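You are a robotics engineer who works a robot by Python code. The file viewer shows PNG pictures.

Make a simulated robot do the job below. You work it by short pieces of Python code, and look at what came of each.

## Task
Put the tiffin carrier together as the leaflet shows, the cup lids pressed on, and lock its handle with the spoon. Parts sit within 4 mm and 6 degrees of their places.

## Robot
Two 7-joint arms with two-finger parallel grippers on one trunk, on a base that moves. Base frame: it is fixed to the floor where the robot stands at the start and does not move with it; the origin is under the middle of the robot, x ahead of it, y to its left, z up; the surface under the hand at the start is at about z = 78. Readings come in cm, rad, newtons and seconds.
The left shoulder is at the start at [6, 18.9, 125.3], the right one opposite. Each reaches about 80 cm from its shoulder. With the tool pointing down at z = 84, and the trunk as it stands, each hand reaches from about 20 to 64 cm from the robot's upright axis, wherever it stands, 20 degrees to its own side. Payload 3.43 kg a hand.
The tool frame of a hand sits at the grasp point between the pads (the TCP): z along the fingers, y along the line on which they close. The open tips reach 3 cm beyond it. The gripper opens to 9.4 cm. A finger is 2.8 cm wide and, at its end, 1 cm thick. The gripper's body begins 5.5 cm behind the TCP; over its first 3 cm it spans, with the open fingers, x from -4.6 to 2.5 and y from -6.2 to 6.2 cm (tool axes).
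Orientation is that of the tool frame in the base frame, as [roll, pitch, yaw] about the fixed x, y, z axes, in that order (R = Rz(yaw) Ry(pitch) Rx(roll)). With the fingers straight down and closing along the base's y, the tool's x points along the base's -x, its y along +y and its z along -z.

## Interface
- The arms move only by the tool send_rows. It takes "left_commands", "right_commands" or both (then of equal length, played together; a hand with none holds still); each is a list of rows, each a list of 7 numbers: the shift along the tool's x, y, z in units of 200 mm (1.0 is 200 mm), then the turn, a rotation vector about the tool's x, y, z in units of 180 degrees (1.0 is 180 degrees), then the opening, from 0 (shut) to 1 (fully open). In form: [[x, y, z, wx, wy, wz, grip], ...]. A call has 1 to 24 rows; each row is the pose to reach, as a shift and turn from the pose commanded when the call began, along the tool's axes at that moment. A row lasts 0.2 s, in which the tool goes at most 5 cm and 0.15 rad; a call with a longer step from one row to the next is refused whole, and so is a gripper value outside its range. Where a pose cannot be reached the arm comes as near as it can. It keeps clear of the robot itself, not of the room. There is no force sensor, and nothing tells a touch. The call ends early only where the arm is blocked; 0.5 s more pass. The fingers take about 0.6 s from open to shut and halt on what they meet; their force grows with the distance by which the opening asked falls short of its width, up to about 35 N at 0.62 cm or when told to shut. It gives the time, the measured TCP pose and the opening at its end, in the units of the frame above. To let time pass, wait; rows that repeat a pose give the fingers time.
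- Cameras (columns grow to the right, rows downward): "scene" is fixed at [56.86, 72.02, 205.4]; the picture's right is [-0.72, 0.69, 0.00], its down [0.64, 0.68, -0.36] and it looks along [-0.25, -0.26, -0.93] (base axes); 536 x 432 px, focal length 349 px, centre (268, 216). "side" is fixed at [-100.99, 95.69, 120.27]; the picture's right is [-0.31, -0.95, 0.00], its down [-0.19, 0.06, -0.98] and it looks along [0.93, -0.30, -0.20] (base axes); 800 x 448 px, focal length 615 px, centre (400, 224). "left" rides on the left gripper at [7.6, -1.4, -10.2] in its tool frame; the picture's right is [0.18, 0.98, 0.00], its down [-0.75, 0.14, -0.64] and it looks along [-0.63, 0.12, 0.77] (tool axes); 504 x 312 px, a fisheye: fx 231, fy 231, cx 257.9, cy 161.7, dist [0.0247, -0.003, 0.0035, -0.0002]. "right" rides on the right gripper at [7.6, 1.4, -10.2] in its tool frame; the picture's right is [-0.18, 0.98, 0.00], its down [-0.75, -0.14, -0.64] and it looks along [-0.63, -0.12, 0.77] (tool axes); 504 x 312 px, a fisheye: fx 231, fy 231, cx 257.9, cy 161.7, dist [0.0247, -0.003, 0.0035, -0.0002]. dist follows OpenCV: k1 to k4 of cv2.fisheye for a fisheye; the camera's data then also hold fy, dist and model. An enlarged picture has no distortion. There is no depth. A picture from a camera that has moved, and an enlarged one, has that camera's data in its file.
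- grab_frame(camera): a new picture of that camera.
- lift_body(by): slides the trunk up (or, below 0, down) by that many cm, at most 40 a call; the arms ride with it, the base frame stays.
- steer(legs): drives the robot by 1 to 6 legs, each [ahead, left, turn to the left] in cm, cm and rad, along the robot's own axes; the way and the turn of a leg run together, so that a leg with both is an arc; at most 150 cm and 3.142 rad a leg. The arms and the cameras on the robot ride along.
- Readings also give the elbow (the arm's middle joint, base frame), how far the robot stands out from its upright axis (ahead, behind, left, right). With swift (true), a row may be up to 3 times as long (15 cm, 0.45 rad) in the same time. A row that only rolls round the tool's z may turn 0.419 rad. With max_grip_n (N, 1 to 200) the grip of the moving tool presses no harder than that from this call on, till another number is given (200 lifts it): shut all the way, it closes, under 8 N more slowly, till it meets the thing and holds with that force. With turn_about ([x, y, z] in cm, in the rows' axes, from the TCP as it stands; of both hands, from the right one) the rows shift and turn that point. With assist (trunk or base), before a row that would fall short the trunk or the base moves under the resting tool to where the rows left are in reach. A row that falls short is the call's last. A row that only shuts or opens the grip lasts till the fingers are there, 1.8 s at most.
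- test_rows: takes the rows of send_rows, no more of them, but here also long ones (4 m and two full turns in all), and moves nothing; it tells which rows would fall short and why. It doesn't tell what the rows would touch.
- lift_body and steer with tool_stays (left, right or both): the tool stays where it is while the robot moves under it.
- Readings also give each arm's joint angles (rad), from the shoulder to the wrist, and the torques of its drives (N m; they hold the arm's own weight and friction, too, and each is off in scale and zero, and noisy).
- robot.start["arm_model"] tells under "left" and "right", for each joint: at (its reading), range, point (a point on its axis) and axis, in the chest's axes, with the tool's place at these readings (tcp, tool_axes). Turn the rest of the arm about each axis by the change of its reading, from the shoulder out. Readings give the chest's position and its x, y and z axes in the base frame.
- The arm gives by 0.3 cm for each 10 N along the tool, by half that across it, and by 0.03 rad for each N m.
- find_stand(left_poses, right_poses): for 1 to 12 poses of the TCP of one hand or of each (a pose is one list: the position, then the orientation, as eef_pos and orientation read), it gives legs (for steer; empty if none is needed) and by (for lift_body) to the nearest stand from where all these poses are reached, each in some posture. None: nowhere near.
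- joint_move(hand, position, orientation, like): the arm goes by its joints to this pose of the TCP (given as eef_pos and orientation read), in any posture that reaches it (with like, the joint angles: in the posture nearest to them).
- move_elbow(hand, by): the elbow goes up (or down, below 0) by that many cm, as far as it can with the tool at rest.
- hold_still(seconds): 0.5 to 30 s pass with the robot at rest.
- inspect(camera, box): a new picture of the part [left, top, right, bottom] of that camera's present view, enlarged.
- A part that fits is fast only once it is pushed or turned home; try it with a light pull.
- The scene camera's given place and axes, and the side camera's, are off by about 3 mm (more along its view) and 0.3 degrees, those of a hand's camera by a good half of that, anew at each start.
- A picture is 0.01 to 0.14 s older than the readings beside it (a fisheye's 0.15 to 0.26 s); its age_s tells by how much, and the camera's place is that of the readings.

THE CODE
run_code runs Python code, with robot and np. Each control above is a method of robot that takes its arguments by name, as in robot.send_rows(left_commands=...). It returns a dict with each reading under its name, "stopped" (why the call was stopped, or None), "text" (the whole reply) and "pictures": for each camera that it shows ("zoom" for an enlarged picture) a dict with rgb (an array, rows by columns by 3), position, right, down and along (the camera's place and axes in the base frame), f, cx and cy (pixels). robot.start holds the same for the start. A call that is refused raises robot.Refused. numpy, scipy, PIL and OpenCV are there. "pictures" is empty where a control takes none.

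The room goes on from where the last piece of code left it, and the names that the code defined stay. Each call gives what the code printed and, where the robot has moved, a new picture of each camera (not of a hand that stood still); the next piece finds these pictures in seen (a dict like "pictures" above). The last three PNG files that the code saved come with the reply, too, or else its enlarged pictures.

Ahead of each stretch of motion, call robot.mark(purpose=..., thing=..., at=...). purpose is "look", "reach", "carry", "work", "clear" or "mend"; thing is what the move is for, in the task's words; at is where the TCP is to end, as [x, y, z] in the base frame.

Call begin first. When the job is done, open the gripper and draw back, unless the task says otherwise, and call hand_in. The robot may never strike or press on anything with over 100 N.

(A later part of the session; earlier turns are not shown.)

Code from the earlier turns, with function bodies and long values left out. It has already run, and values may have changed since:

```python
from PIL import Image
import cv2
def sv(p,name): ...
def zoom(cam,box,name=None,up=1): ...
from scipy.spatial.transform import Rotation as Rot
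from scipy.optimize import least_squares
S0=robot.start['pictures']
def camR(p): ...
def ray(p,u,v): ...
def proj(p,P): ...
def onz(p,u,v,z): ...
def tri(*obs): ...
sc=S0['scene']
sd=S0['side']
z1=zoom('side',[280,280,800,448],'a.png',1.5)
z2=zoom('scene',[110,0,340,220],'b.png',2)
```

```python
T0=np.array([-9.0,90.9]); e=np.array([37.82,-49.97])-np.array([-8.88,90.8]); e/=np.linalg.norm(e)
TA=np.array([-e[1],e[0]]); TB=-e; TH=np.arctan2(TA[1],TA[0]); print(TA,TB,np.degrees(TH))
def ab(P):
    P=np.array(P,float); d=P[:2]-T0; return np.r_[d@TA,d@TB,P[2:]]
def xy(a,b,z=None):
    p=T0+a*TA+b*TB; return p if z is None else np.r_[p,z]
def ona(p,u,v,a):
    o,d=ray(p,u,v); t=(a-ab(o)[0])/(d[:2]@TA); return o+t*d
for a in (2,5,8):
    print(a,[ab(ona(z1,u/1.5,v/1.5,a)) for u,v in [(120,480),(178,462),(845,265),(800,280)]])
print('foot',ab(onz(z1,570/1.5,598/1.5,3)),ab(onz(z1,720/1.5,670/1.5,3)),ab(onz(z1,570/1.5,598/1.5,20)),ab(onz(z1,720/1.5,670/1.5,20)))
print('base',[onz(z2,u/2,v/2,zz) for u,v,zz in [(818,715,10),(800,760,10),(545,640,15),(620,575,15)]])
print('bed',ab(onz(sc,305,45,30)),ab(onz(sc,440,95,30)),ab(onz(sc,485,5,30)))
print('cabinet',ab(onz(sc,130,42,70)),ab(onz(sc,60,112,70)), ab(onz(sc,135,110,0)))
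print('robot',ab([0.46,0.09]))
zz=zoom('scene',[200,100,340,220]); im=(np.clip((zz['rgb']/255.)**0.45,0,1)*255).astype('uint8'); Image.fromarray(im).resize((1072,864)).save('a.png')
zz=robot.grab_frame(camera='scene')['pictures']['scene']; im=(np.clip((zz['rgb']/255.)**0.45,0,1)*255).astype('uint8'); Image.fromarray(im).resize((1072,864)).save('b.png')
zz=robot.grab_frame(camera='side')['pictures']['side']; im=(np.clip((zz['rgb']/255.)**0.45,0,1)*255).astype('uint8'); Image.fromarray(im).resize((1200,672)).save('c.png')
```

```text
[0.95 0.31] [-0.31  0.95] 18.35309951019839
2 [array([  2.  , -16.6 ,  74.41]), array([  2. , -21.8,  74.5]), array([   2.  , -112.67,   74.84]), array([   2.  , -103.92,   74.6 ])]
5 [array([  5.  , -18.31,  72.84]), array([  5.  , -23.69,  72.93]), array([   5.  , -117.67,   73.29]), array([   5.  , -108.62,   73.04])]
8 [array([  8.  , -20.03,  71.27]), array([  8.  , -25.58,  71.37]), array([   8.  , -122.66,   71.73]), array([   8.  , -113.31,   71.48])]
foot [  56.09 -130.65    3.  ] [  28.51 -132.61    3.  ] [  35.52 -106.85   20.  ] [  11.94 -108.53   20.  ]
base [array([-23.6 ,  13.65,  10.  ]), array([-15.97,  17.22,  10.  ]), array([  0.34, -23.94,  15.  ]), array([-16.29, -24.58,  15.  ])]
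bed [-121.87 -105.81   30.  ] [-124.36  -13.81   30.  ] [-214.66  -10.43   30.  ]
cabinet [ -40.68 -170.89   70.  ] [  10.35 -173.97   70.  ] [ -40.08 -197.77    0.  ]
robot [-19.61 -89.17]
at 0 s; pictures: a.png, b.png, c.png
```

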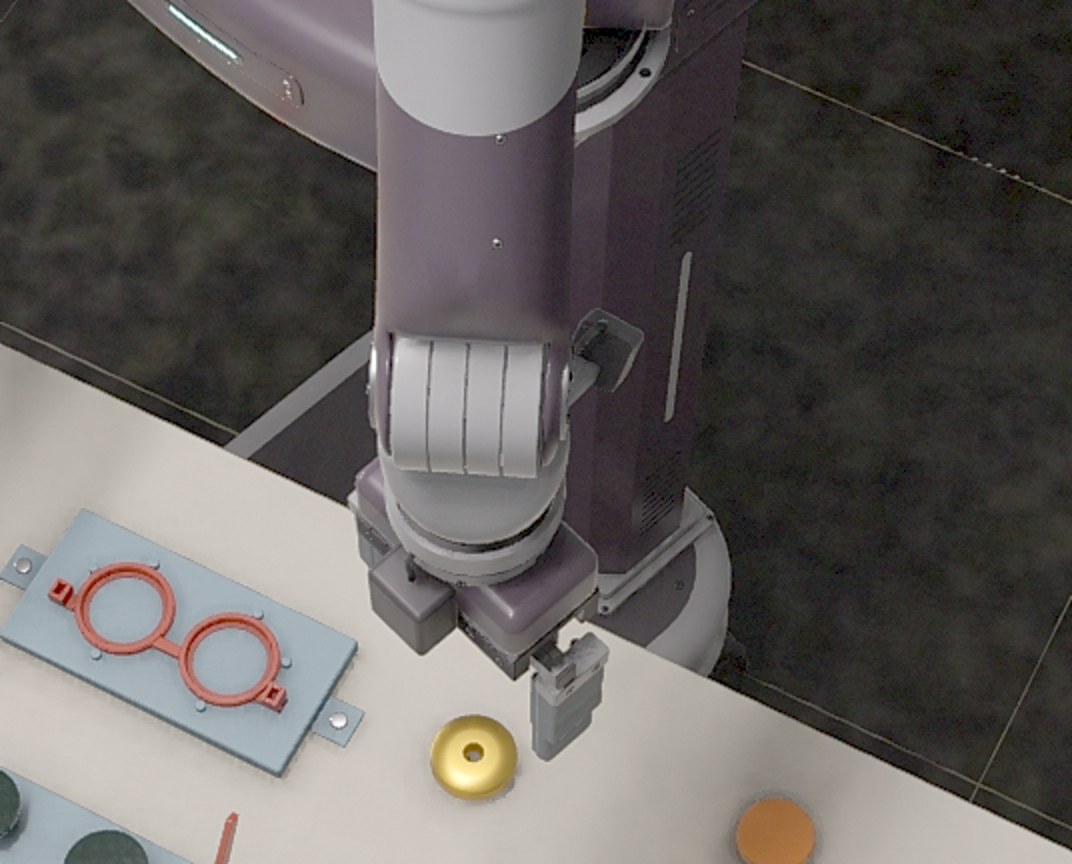

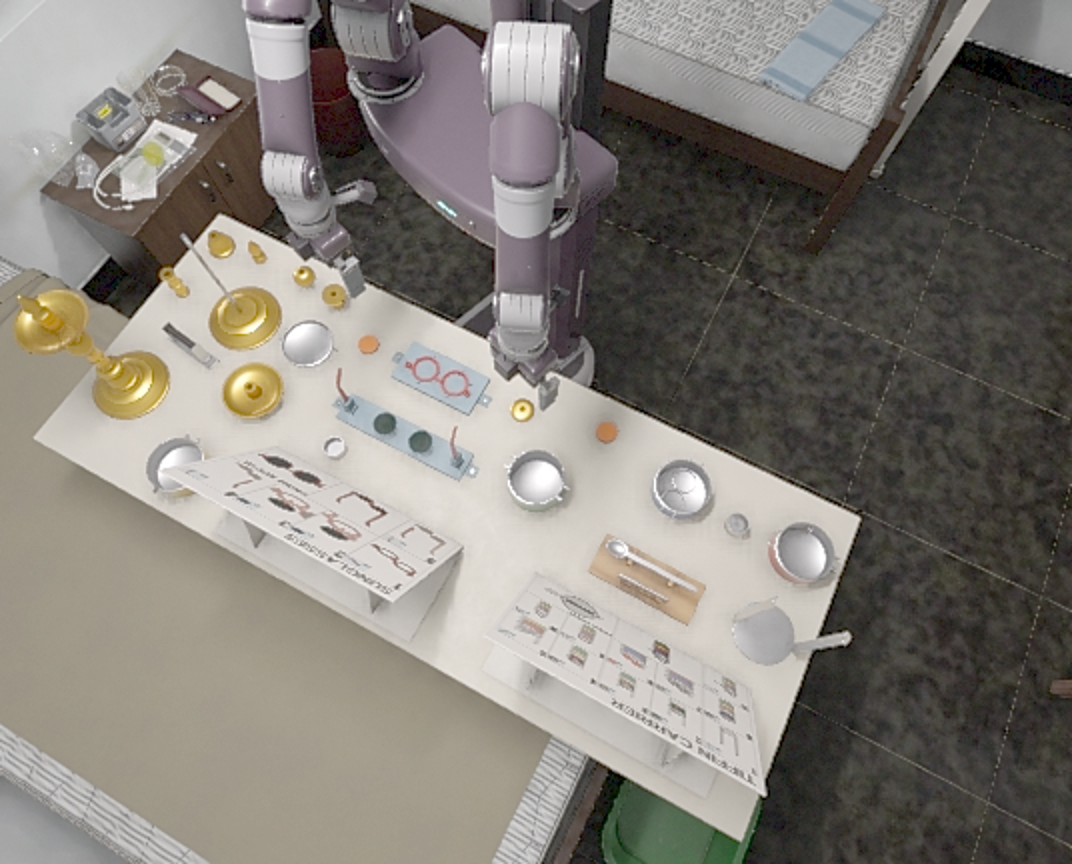

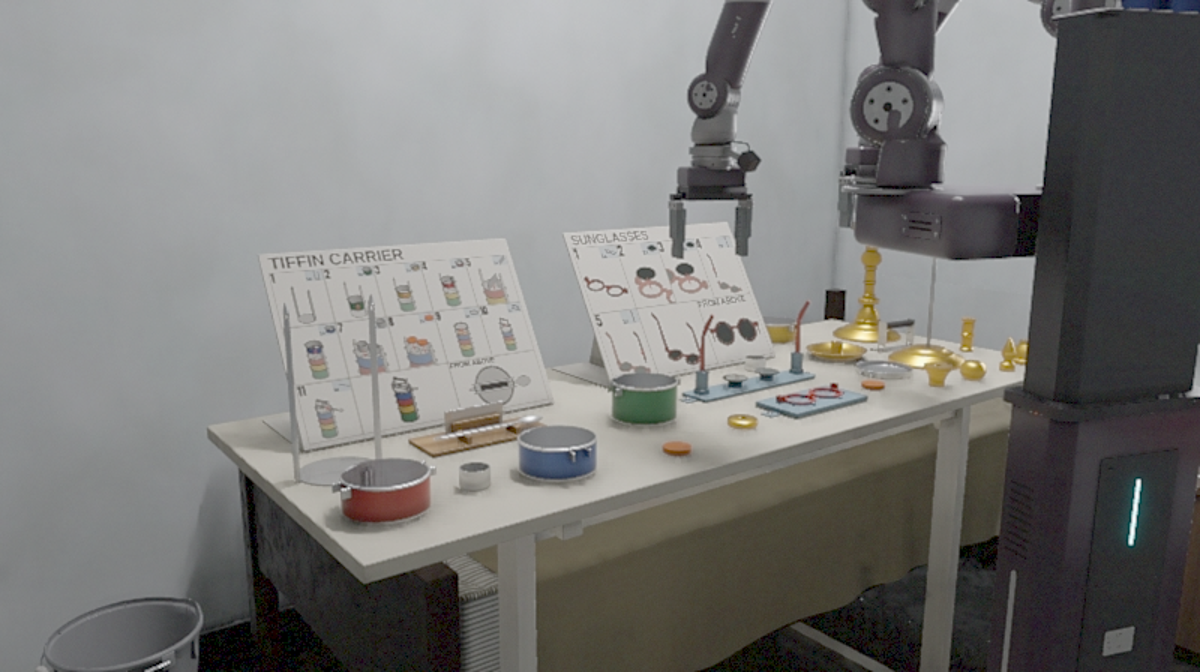

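```python
def bright(rgb,g=0.6): return (np.clip((rgb/255.)**g,0,1)*255).astype('uint8')
def zat(cam,P,mag=6,base=None):
    b=base or S0[cam]; u,v=proj(b,P)[0]; H,W=b['rgb'].shape[:2]
    w=W/mag/2;h=H/mag/2
    box=[int(round(max(0,u-w))),int(round(max(0,v-h))),int(round(min(W,u+w))),int(round(min(H,v+h)))]
    return robot.inspect(camera=cam,box=box)['pictures']['zoom']
def show(p,name,up=2,g=0.6,lines=(),pts=(),crop=None,grid=False):
    im=bright(p['rgb'],g); x0=y0=0
    if crop: x0,y0,x1,y1=crop; im=im[y0:y1,x0:x1]
    im=cv2.resize(im,None,fx=up,fy=up,interpolation=cv2.INTER_CUBIC)
    def tp(q): return ((q-[x0,y0])*up)
    for L in lines:
        col=(0,255,0)
        if isinstance(L,tuple): L,col=L
        q=tp(proj(p,L))-0.5
        cv2.polylines(im,[np.round(q*16).astype(np.int32)],False,col,1,cv2.LINE_AA,4)
    for P in pts:
        q=tp(proj(p,P)[0])-0.5; cv2.circle(im,tuple(np.round(q*16).astype(int)),40,(255,0,255),1,cv2.LINE_AA,4)
    if name: Image.fromarray(im).save(name)
    return im
F_sc=zat('scene',[19,94,88]); show(F_sc,'a.png')
F_sdT=zat('side',[20.5,91.6,100]); show(F_sdT,'b.png')
F_sdB=zat('side',[15,90,80]); show(F_sdB,'c.png')
print(F_sc['f'],F_sc['cx'],F_sc['cy'],F_sc['along'],F_sdT['f'])
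```

```text
2076.7 -512.2 -379.6 [-0.25 -0.26 -0.93] 3674.2
at 0 s; pictures: a.png, b.png, c.png
```

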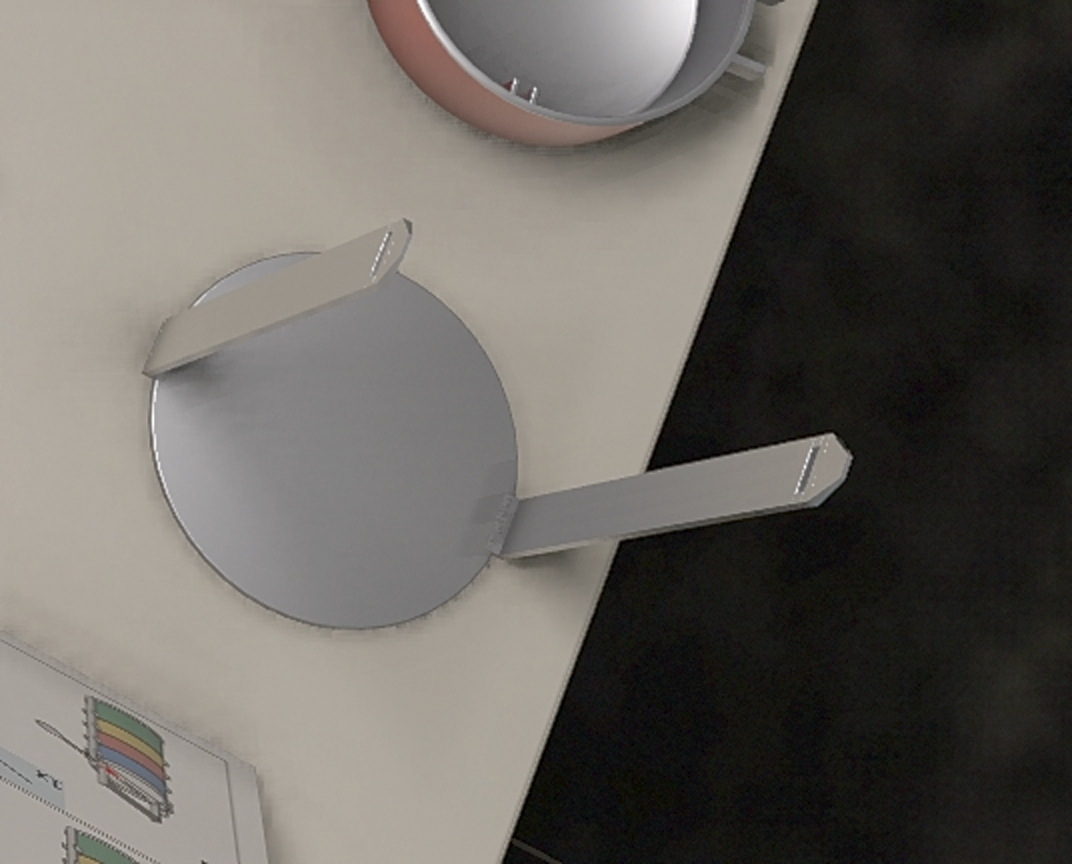

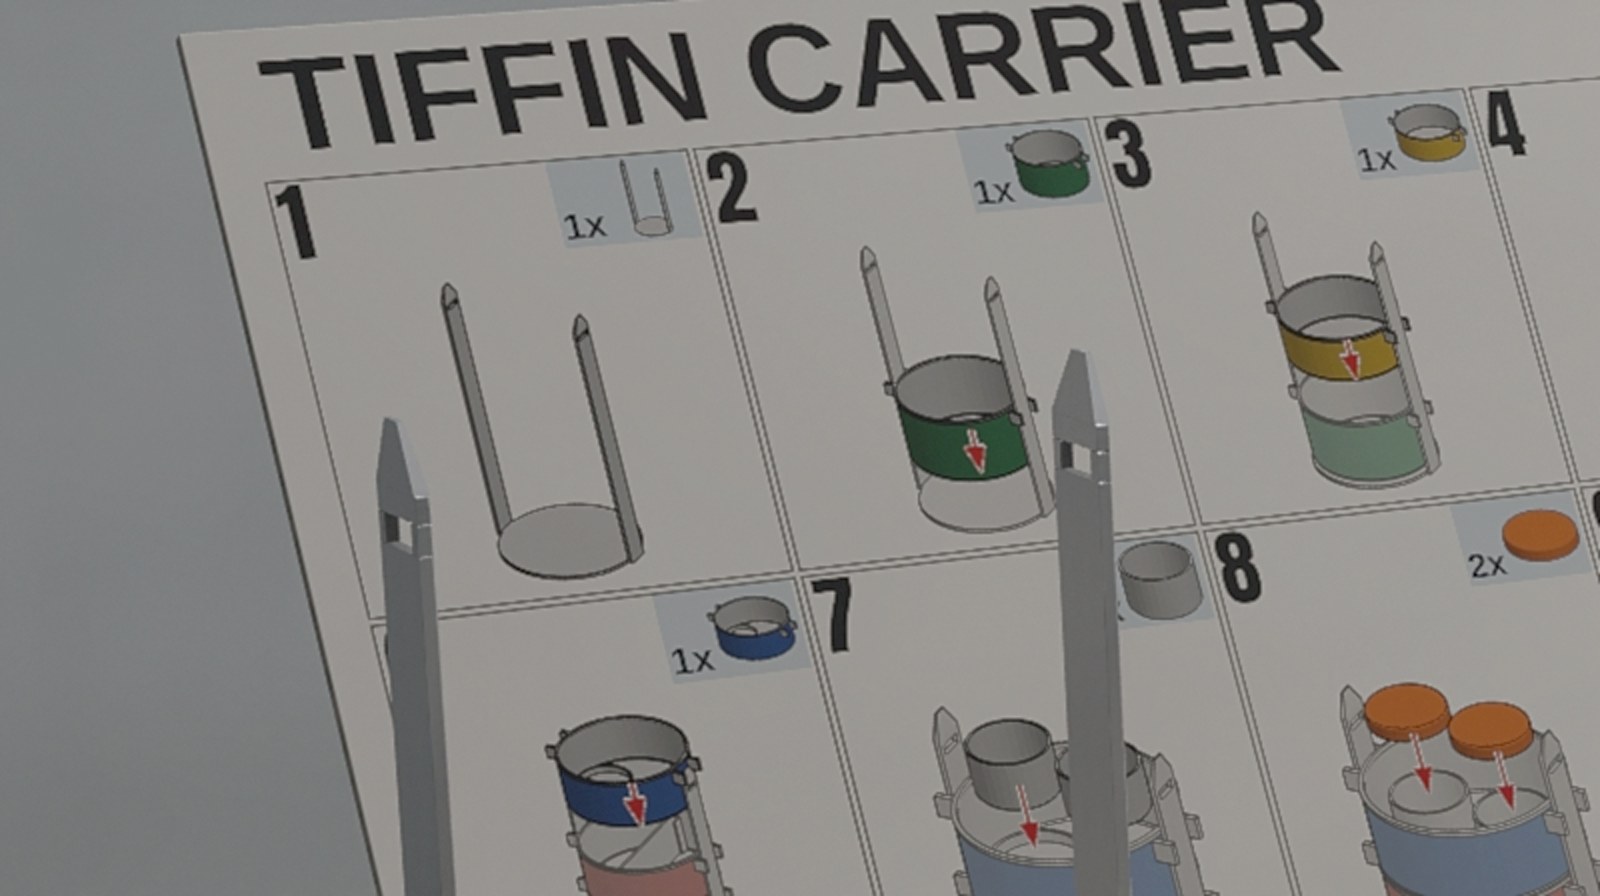

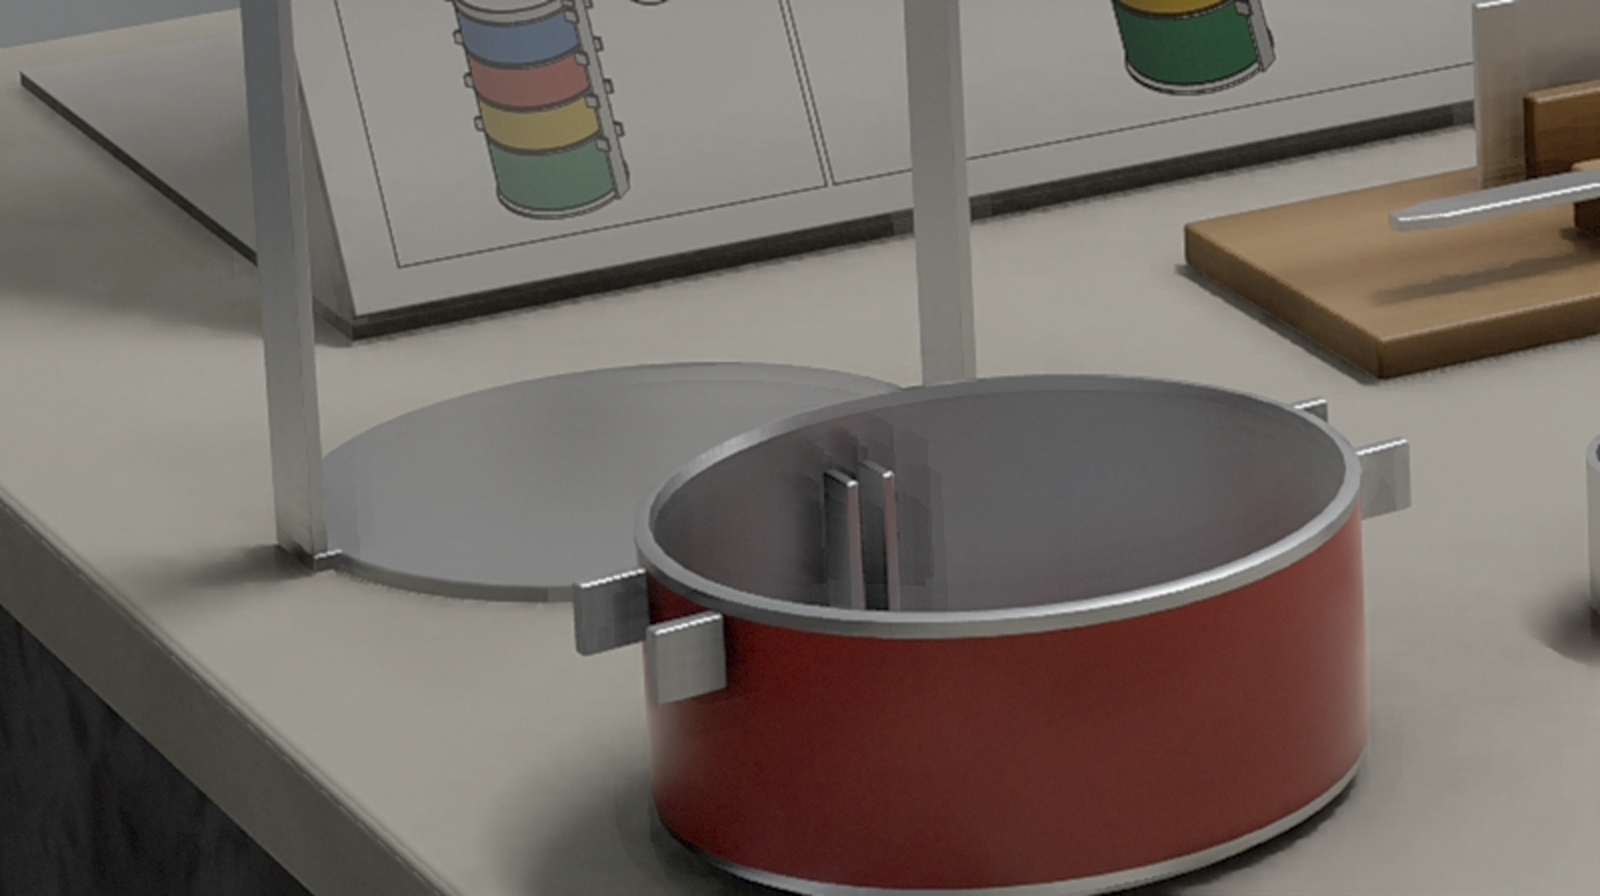

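```python
print([ (k,v) for k,v in sc.items() if k!='rgb'][1][1].tolist())
L1=zoom('left',[340,0,504,130]); show(L1,'a.png',up=2.5)
L2=zoom('left',[200,0,380,140]); show(L2,'b.png',up=2.5)
R1=zoom('right',[150,10,310,150]); show(R1,'c.png',up=2.5)
for p in (L1,L2,R1): print({k:(v if k!='rgb' else v.shape) for k,v in p.items()})
```

```text
[-0.724, 0.6898, 0.0]
{'position': array([ 17.65,  35.12, 117.16]), 'right': array([-0.18,  0.98, -0.  ]), 'down': array([0.75, 0.14, 0.64]), 'along': array([ 0.63,  0.12, -0.77]), 'f': 251.9, 'cx': -36.4, 'cy': 540.1, 'age_s': 0.235, 'rgb': (504, 504, 3)}
{'position': array([ 17.65,  35.12, 117.16]), 'right': array([-0.18,  0.98, -0.  ]), 'down': array([0.75, 0.14, 0.64]), 'along': array([ 0.63,  0.12, -0.77]), 'f': 500.7, 'cx': 152.1, 'cy': 508.3, 'age_s': 0.235, 'rgb': (504, 504, 3)}
{'position': array([ 27.32,   3.25, 119.84]), 'right': array([ 0.19,  0.98, -0.  ]), 'down': array([ 0.75, -0.14,  0.64]), 'along': array([ 0.63, -0.12, -0.77]), 'f': 589.1, 'cx': 346.9, 'cy': 510.9, 'age_s': 0.223, 'rgb': (504, 504, 3)}
at 0 s; pictures: a.png, b.png, c.png
```

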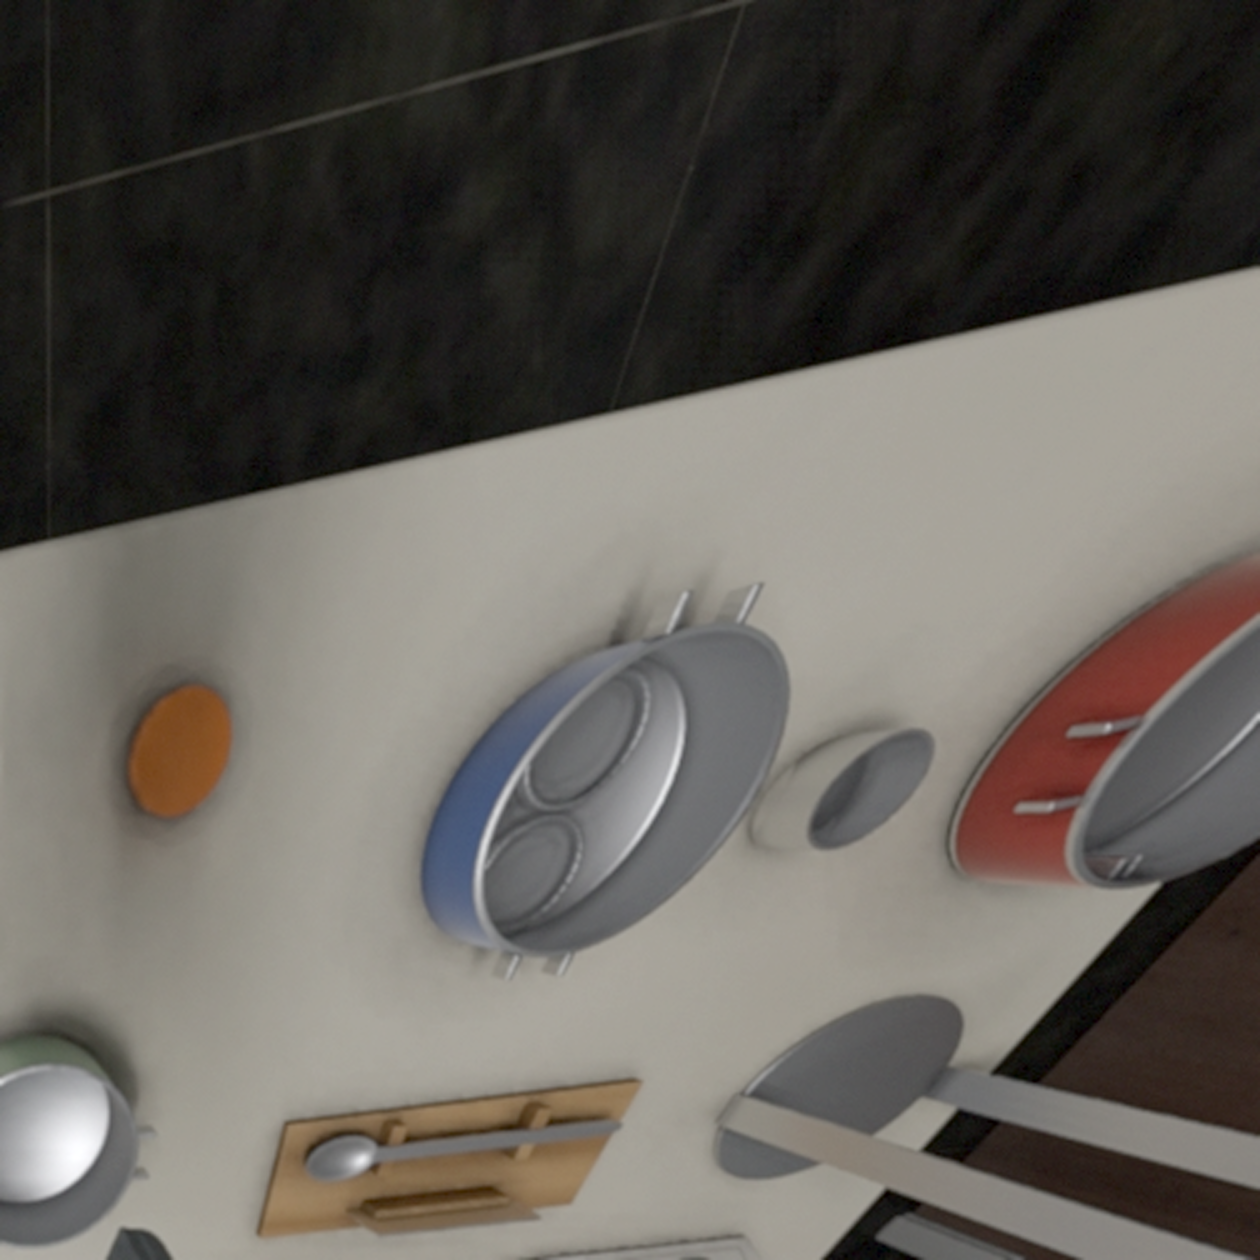

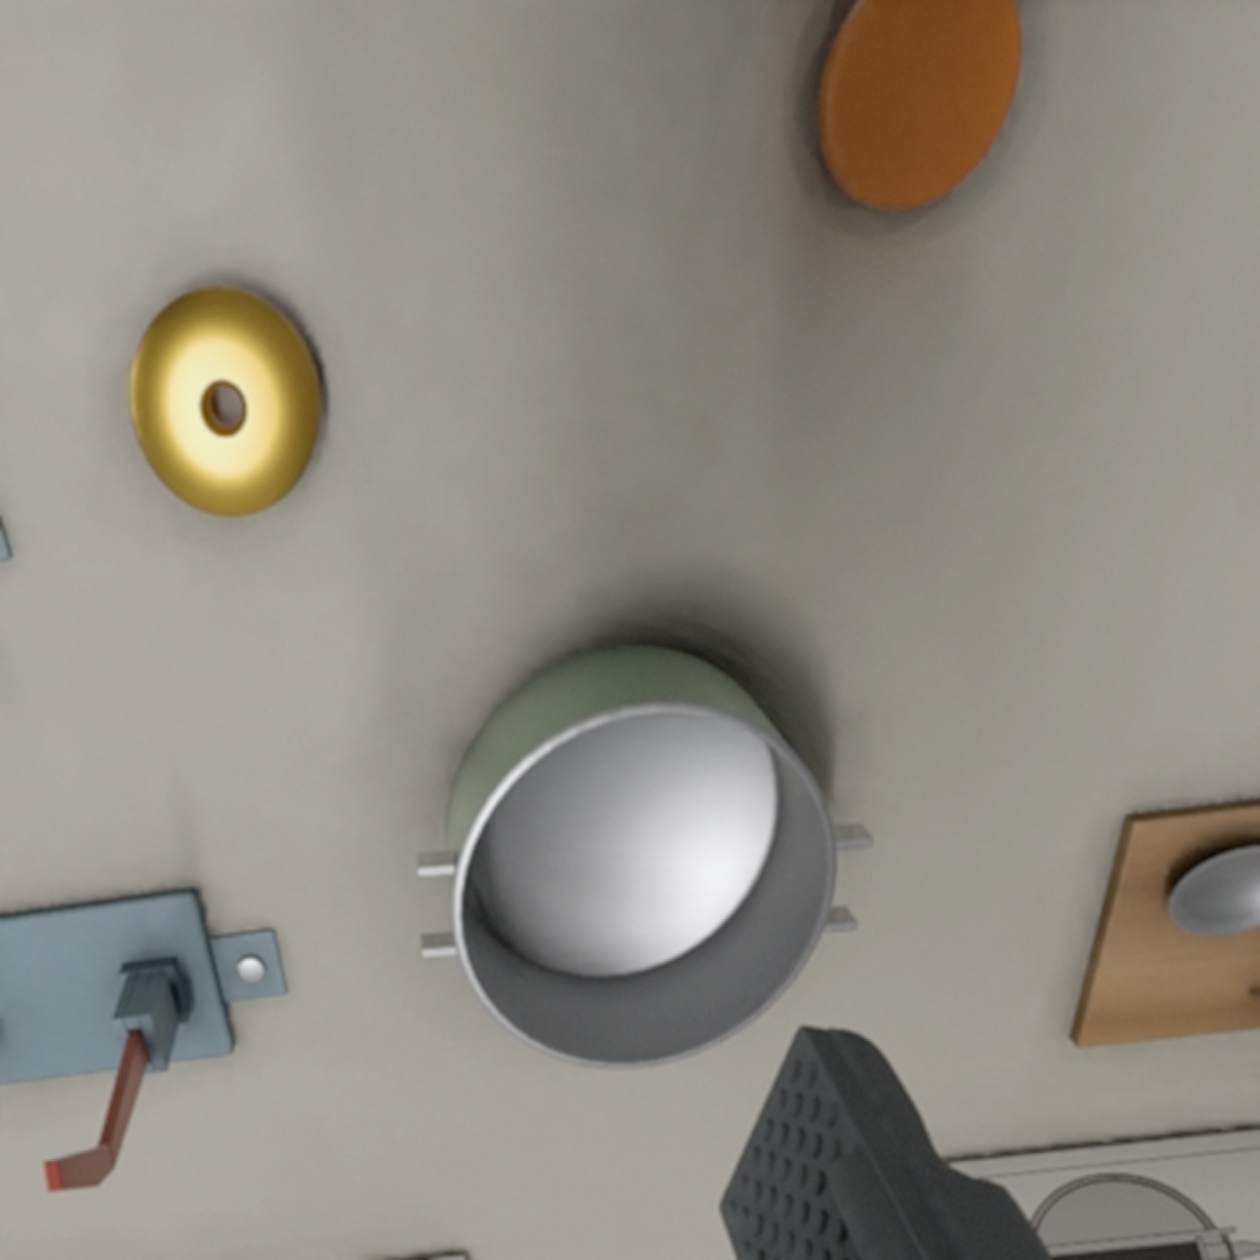

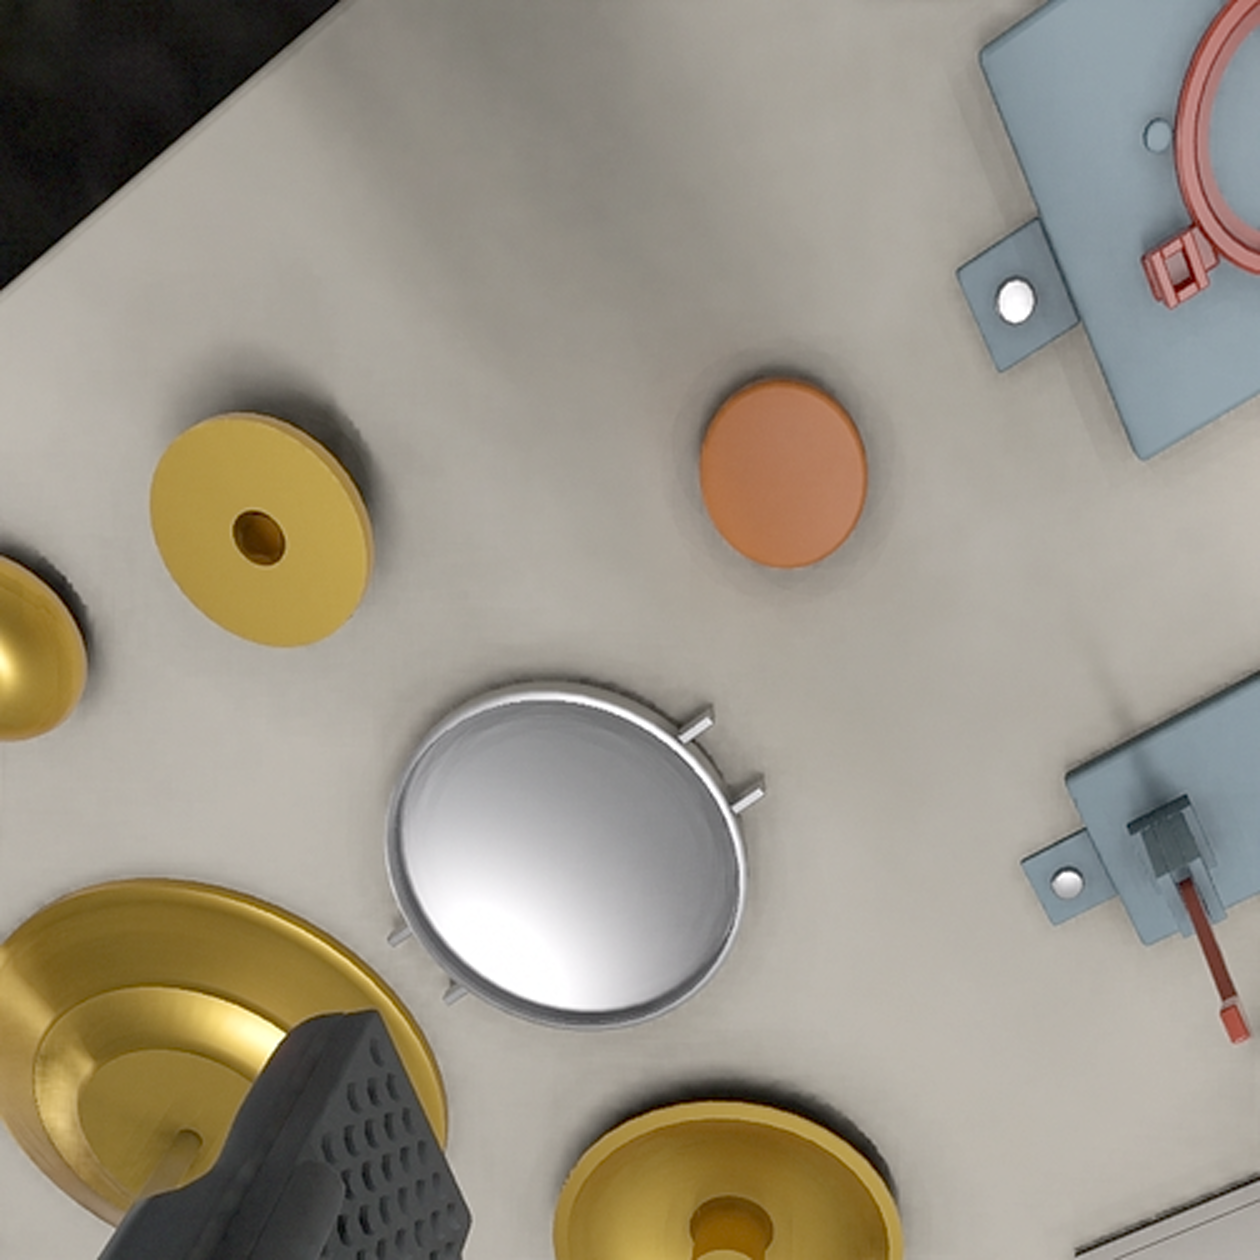

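```python
def cur(cam): return robot.grab_frame(camera=cam)['pictures'][cam]
def orth(R):
    U,_,Vt=np.linalg.svd(R); return U@Vt
def zfor(cam,P,size,base=None):
    """enlarged picture that covers size cm round P"""
    b=base or cur(cam); H,W=b['rgb'].shape[:2]; P=np.array(P,float)
    d=P-b['position']; d/=np.linalg.norm(d); r=np.cross(d,b['down']); r/=np.linalg.norm(r); dn=np.cross(d,r)
    q=proj(b,[P+size*0.55*(i*r+j*dn) for i in(-1,0,1) for j in(-1,0,1)])
    box=[int(max(0,np.floor(q[:,0].min()))),int(max(0,np.floor(q[:,1].min()))),int(min(W,np.ceil(q[:,0].max()))),int(min(H,np.ceil(q[:,1].max())))]
    for k,M in((0,W),(1,H)):
        if box[k+2]-box[k]<24:
            c=(box[k]+box[k+2])//2; c=min(max(c,12),M-12); box[k],box[k+2]=c-12,c+12
    z=robot.inspect(camera=cam,box=box)['pictures']['zoom']; z['cam']=cam; return z
def virt(p,P,size,N=300,up=None,M=None):
    """resample p into a pinhole view that looks straight at P"""
    M=M or N
    P=np.array(P,float); d=P-p['position']; D=np.linalg.norm(d); d/=D
    dn0=np.array(p['down']) if up is None else -np.array(up,float)
    r=np.cross(dn0,d); r/=np.linalg.norm(r); dn=np.cross(d,r); f=N*D/size
    u,v=np.meshgrid(np.arange(N)+0.5,np.arange(M)+0.5)
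    X=p['position']+d+((u-N/2)/f)[...,None]*r+((v-M/2)/f)[...,None]*dn
    q=proj(p,X.reshape(-1,3)).reshape(M,N,2)-0.5
    rgb=cv2.remap(p['rgb'],q[...,0].astype('f4'),q[...,1].astype('f4'),cv2.INTER_CUBIC)
    return dict(rgb=rgb,position=np.array(p['position']),right=r,down=dn,along=d,f=f,cx=N/2,cy=M/2,cam=p.get('cam'),Rc=p.get('Rc',camR(p)))
def ticks(im,step=50):
    H,W=im.shape[:2]
    for x in range(step,W,step):
        for y in range(step,H,step):
            cv2.drawMarker(im,(x,y),(0,255,255),cv2.MARKER_CROSS,5,1)
    return im
def montage(ims,cols,name):
    H=max(i.shape[0] for i in ims);W=max(i.shape[1] for i in ims); rows=-(-len(ims)//cols)
    out=np.zeros((rows*H,cols*W,3),'uint8')
    for k,i in enumerate(ims): out[k//cols*H:k//cols*H+i.shape[0],k%cols*W:k%cols*W+i.shape[1]]=i
    Image.fromarray(out).save(name)
LM={}
LM['s1']=onz(R1,1016/2.5,300/2.5,78.4); LM['s3']=onz(R1,1067/2.5,883/2.5,78.4); LM['s4']=onz(L2,251/2.5,969/2.5,78.4)
LM['s2']=onz(sc,245.5,204.6,78.4)
LM['donut']=onz(L2,224/2.5,408/2.5,79.6); LM['funnel']=onz(R1,258/2.5,537/2.5,82)
LM['w1']=onz(L1,287/2.5,1123/2.5,78.8); LM['w2']=onz(L1,640/2.5,1080/2.5,78.8); LM['w3']=onz(L1,573/2.5,1201/2.5,78.8)
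print(LM)
B={c:cur(c) for c in ('scene','side','left','right')}
PV={}
def patches(names,cams,name,size=5,N=250):
    ims=[]
    for c in cams:
        for n in names:
            try:
                v=virt(zfor(c,LM[n],size,B[c]),LM[n],size,N); PV[n,c]=v
                im=ticks(bright(v['rgb']).copy())
            except Exception as ex: im=np.zeros((N,N,3),'uint8')
            cv2.putText(im,n+' '+c,(3,14),0,0.5,(255,0,0),1); ims.append(im)
    montage(ims,len(names),name)
patches(['s1','s2','s3','s4','donut'],['scene','side','left','right'],'a.png')
patches(['funnel','w1','w2','w3'],['scene','side','left','right'],'b.png')
```

```text
{'s1': array([32.45,  5.81, 78.4 ]), 's3': array([47.29,  5.54, 78.4 ]), 's4': array([37.27, 34.35, 78.4 ]), 's2': array([26.29, 27.06, 78.4 ]), 'donut': array([21.77, 31.92, 79.6 ]), 'funnel': array([ 33.36, -12.55,  82.  ]), 'w1': array([27.12, 60.31, 78.8 ]), 'w2': array([21.04, 79.14, 78.8 ]), 'w3': array([28.35, 81.8 , 78.8 ])}
at 0 s; pictures: a.png, b.png
```

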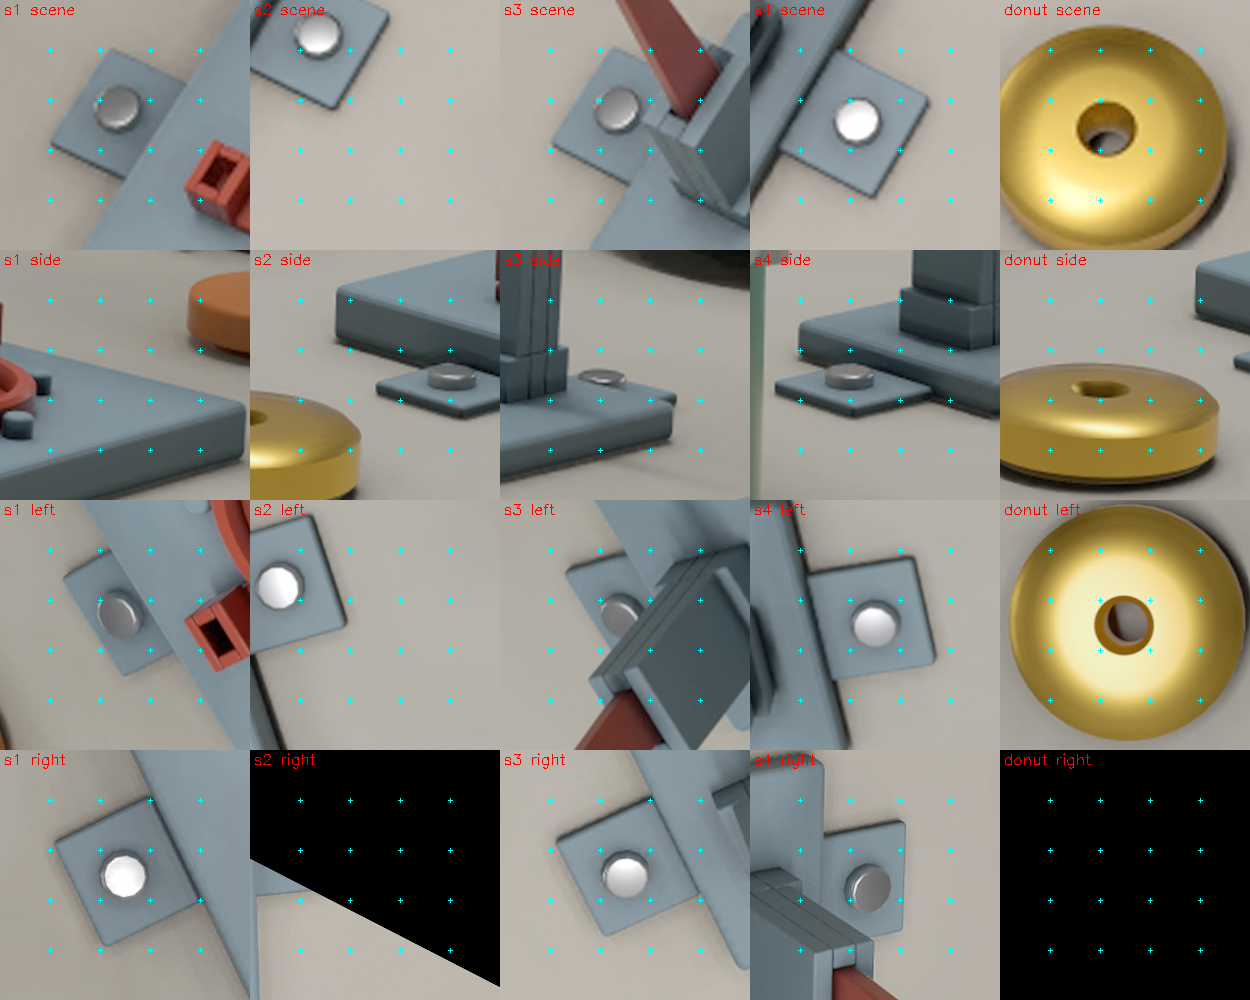

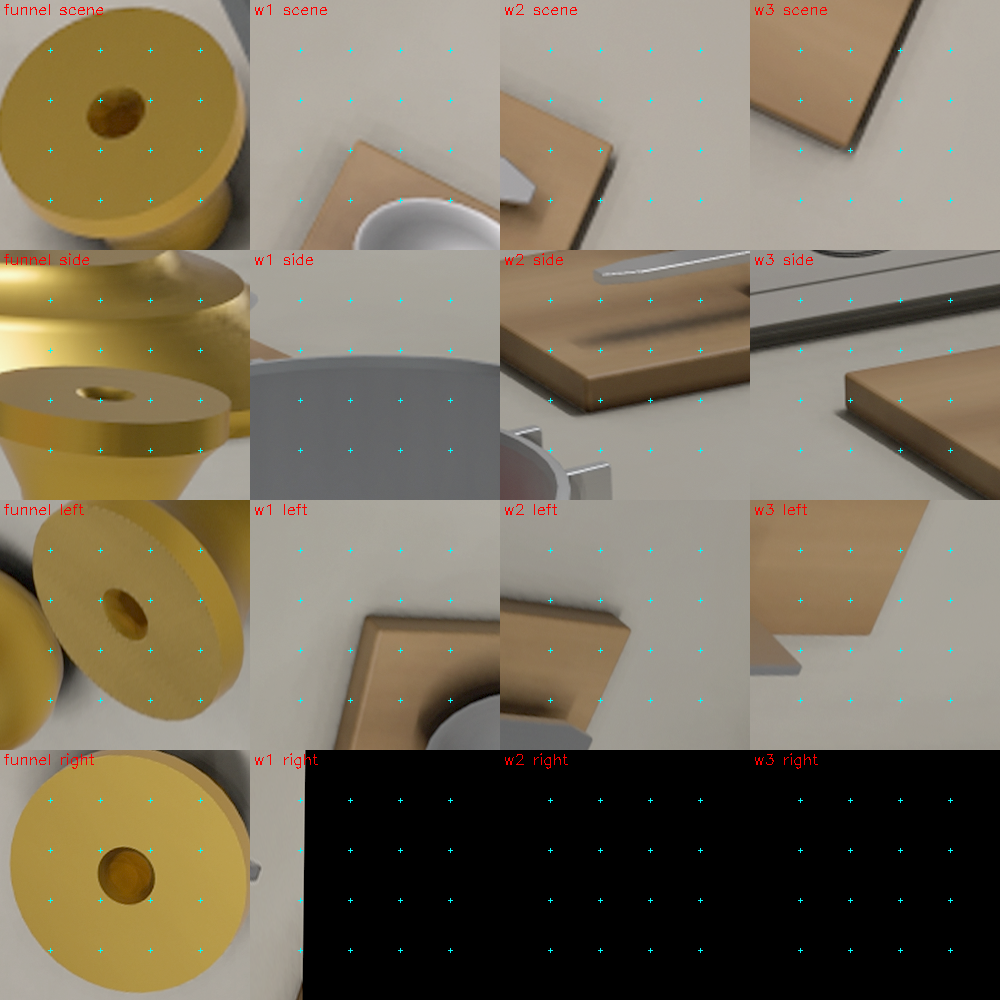

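```python
OBS=[]
def addobs(names,cams,picks,N=250):
    for (n,c),(u,v) in picks.items():
        u-=names.index(n)*N; v-=cams.index(c)*N
        OBS.append((n,c,PV[n,c],u+0.5,v+0.5))
C4=['scene','side','left','right']
addobs(['s1','s2','s3','s4','donut'],C4,{('s1','scene'):(117,107),('s1','left'):(119,615),('s1','right'):(124,876),('s2','scene'):(319,33),('s2','side'):(452,371),('s2','left'):(278,588),('s3','scene'):(617,107),('s3','side'):(603,375),('s3','right'):(626,877),('s4','scene'):(858,121),('s4','side'):(850,371),('s4','left'):(876,627),('s4','right'):(870,890),('donut','scene'):(1107,128),('donut','side'):(1102,389),('donut','left'):(1124,625)})
addobs(['funnel','w1','w2','w3'],C4,{('funnel','scene'):(116,112),('funnel','side'):(106,394),('funnel','left'):(126,614),('funnel','right'):(126,875),('w1','scene'):(358,140),('w1','left'):(376,629),('w2','scene'):(613,148),('w2','side'):(589,378),('w2','left'):(630,629),('w3','scene'):(850,147),('w3','side'):(846,374),('w3','left'):(870,634)})
LM['uR'],e1=tri((F_sc,409/2,226/2),(F_sdT,1078/2,351/2)); LM['uL'],e2=tri((F_sc,845/2,448/2),(F_sdT,391/2,419/2)); print(LM['uR'],LM['uL'],e1,e2)
LM['c1']=np.array([-9.1,91,77.8]);LM['c2']=np.array([46.5,110.4,78]);LM['c3']=np.array([94.6,-30.4,78])
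patches(['uR','uL','c1','c2','c3'],['scene','side'],'a.png')
def Rof(o): return Rot.from_euler('xyz',o).as_matrix()
st=robot.start
for h in('left','right'):
    R=Rof(st[h+'_orientation']);p=np.array(st[h+'_eef_pos'])
    LM[h[0]+'f+']=p+R@[0,4.69,3]; LM[h[0]+'f-']=p+R@[0,-4.69,3]
ims=[]
for c in ['scene','side','own']:
    for n in ['lf+','lf-','rf+','rf-']:
        cc=c if c!='own' else {'l':'left','r':'right'}[n[0]]
        v=virt(zfor(cc,LM[n],6,B[cc]),LM[n],6,300); PV[n,c]=v
        im=ticks(bright(v['rgb'],0.45).copy()); cv2.putText(im,n+' '+c,(3,14),0,0.5,(255,0,0),1); ims.append(im)
montage(ims,4,'b.png')
```

```text
[ 21.6   86.64 101.14] [ 18.01  97.31 101.1 ] [0.43, 0.43] [0.43, 0.43]
at 0 s; pictures: a.png, b.png
```

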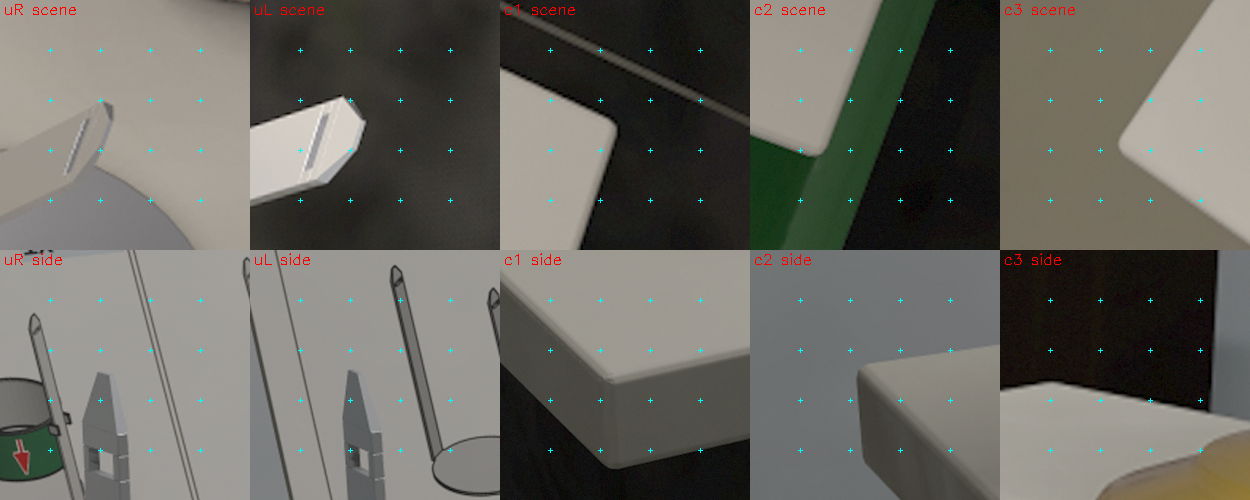

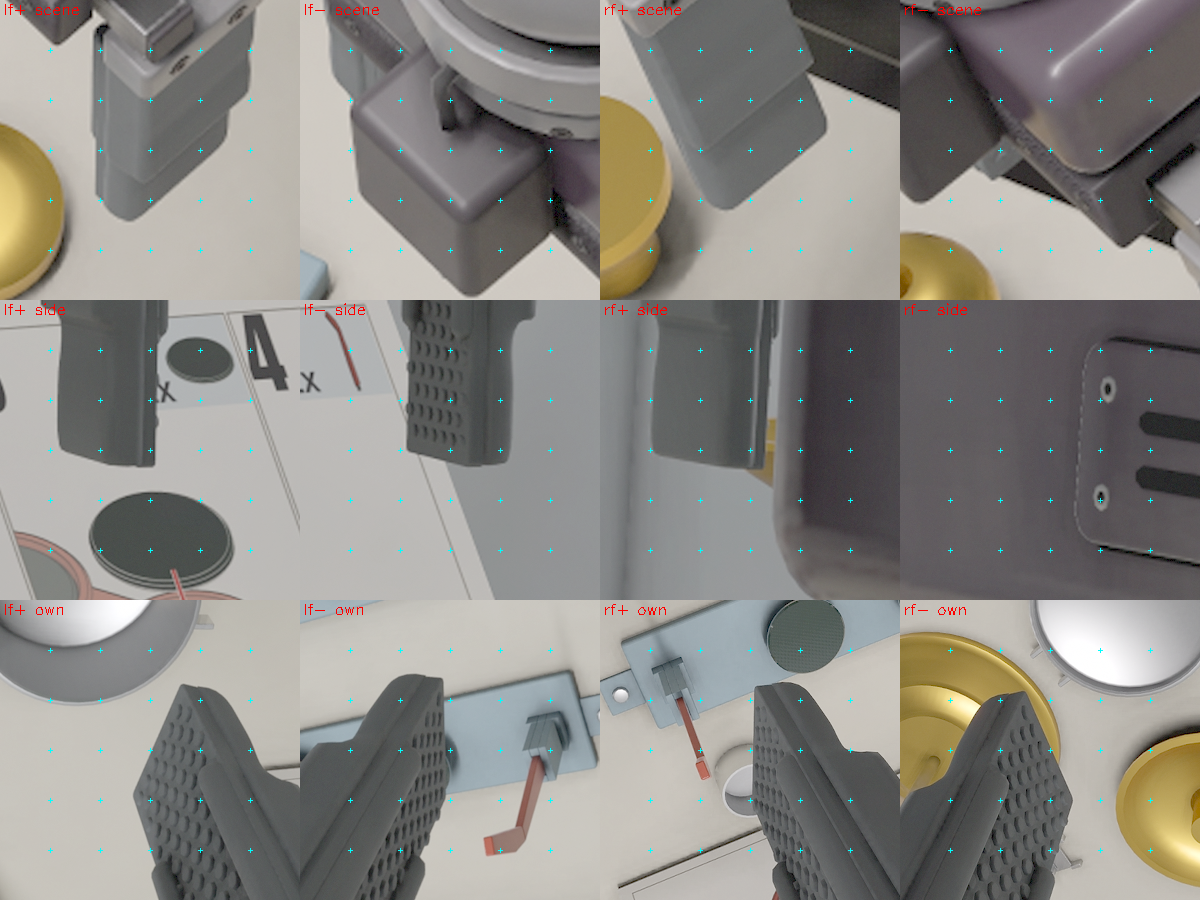

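```python
addobs(['uR','uL','c1','c2','c3'],['scene','side'],{('uR','scene'):(107,110),('uR','side'):(103,373),('uL','scene'):(362,131),('uL','side'):(353,371),('c1','scene'):(617,123),('c1','side'):(613,380),('c2','scene'):(821,156),('c2','side'):(861,369),('c3','scene'):(1119,144),('c3','side'):(1051,382)})
FOBS=[]  # hand, sign y, sign x, view, u, v
def addf(n,c,sx,u,v):
    u-=['lf+','lf-','rf+','rf-'].index(n)*300; v-=['scene','side','own'].index(c)*300
    FOBS.append(({'l':'left','r':'right'}[n[0]],1 if n[2]=='+' else -1,sx,PV[n,c],u+.5,v+.5))
for a in [('lf+','own',1,182,685),('lf+','own',-1,133,797),('lf-','own',1,442,678),('rf+','own',1,754,686),('rf-','own',1,1022,692),('rf-','own',-1,1073,797),('lf-','side',-1,407,451),('lf-','side',1,472,465),('lf+','side',1,154,465),('rf+','side',1,763,466)]: addf(*a)
CAL={c:np.zeros(6) for c in C4}
def cray(v,u,w,cal):
    o,d=ray(v,u,w); Rc=orth(v['Rc']); 
    return o+Rc@cal[:3], Rc@Rot.from_rotvec(cal[3:]).as_matrix()@Rc.T@d
def perp(o,d,X):
    r=X-o; return r-d*(r@d)
def bundle(OBS,FOBS,extra=None):
    names=sorted({o[0] for o in OBS})
    def unpack(x):
        return {c:x[6*i:6*i+6] for i,c in enumerate(C4)},{n:x[26+3*i:29+3*i] for i,n in enumerate(names)},x[24],x[25]
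    def res(x):
        cal,lm,w,tz=unpack(x); r=[]
        for c in C4:
            s=(0.3,0.005) if c in('scene','side') else (0.17,0.003)
            r+=list(cal[c][:3]/np.array([s[0],s[0],s[0]*1.7]))+list(cal[c][3:]/s[1])
        r+=[(w-1.3)/0.2,(tz-3)/0.08]
        for n,c,v,u,ww in OBS:
            r+=list(perp(*cray(v,u,ww,cal[c]),lm[n])/(0.1 if n[0]=='c' else 0.04))
        for h,sy,sx,v,u,ww in FOBS:
            X=np.array(st[h+'_eef_pos'])+Rof(st[h+'_orientation'])@[sx*w,sy*4.69,tz]
            r+=list(perp(*cray(v,u,ww,cal[v['cam']]),X)/(0.04 if v['cam']==h else 0.07))
        zs=[lm[n][2] for n in('s1','s2','s3','s4')]; r+=list((zs-np.mean(zs))/0.02)
        zs=[lm[n][2] for n in('w1','w2','w3')]; r+=list((zs-np.mean(zs))/0.03)
        zs=[lm[n][2] for n in('c1','c2','c3')]; r+=list((zs-np.mean(zs))/0.05)
        r+=[(lm['uR'][2]-lm['uL'][2])/0.02]
        if extra: r+=extra(cal,lm)
        return np.array(r)
    x0=np.r_[np.zeros(24),1.3,3,np.concatenate([LM[n] for n in names])]
    s=least_squares(res,x0); cov=np.linalg.inv(s.jac.T@s.jac); sig=np.sqrt(np.diag(cov))
    return unpack(s.x),unpack(sig),s
(cal,lm,w,tz),(scal,slm,_,_),s=bundle(OBS,FOBS)
print(s.cost,len(s.fun),w,tz)
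for c in C4: print(c,cal[c][:3],np.degrees(cal[c][3:]),scal[c][:3],np.degrees(scal[c][3:]))
for n in lm: print(n,lm[n],slm[n])
for n,c,v,u,ww in OBS: print(n,c,round(np.linalg.norm(perp(*cray(v,u,ww,cal[c]),lm[n])),2),end='; ')
```

```text
44.09770028315499 181 1.3416334748886354 3.003204996220339
scene [0.11 0.39 0.24] [ 0.08 -0.   -0.15] [0.24 0.23 0.21] [0.1  0.1  0.07]
side [ 0.02 -0.17  0.5 ] [-0.02  0.16 -0.05] [0.19 0.16 0.28] [0.06 0.08 0.06]
left [-0.01  0.08  0.2 ] [-0.2  -0.12  0.06] [0.03 0.06 0.07] [0.12 0.07 0.06]
right [-0.04  0.08  0.03] [ 0.1   0.11 -0.  ] [0.04 0.06 0.08] [0.12 0.1  0.08]
c1 [-8.98 90.83 77.9 ] [0.17 0.14 0.12]
c2 [ 47.51 110.08  77.91] [0.16 0.18 0.13]
c3 [ 94.98 -29.56  77.92] [0.19 0.18 0.13]
donut [22.1  31.89 79.39] [0.06 0.04 0.1 ]
funnel [ 33.44 -12.62  81.78] [0.07 0.08 0.11]
s1 [32.46  5.83 78.55] [0.06 0.05 0.1 ]
s2 [25.9  25.12 78.56] [0.06 0.04 0.1 ]
s3 [47.28  5.59 78.56] [0.08 0.06 0.1 ]
s4 [37.54 34.36 78.55] [0.07 0.04 0.1 ]
uL [ 18.33  97.23 101.2 ] [0.12 0.13 0.09]
uR [ 21.68  86.44 101.21] [0.11 0.11 0.09]
w1 [27.59 60.44 78.72] [0.08 0.07 0.11]
w2 [21.5  79.35 78.74] [0.09 0.1  0.11]
w3 [28.99 81.84 78.75] [0.09 0.11 0.11]
s1 scene 0.02; s1 left 0.05; s1 right 0.02; s2 scene 0.01; s2 side 0.02; s2 left 0.01; s3 scene 0.0; s3 side 0.01; s3 right 0.01; s4 scene 0.04; s4 side 0.04; s4 left 0.01; s4 right 0.02; donut scene 0.02; donut side 0.03; donut left 0.02; funnel scene 0.05; funnel side 0.03; funnel left 0.01; funnel right 0.03; w1 scene 0.04; w1 left 0.04; w2 scene 0.06; w2 side 0.05; w2 left 0.04; w3 scene 0.05; w3 side 0.05; w3 left 0.01; uR scene 0.15; uR side 0.15; uL scene 0.0; uL side 0.01; c1 scene 0.05; c1 side 0.06; c2 scene 0.02; c2 side 0.02; c3 scene 0.01; c3 side 0.05;
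at 0 s; pictures: none, as the robot has not moved
```

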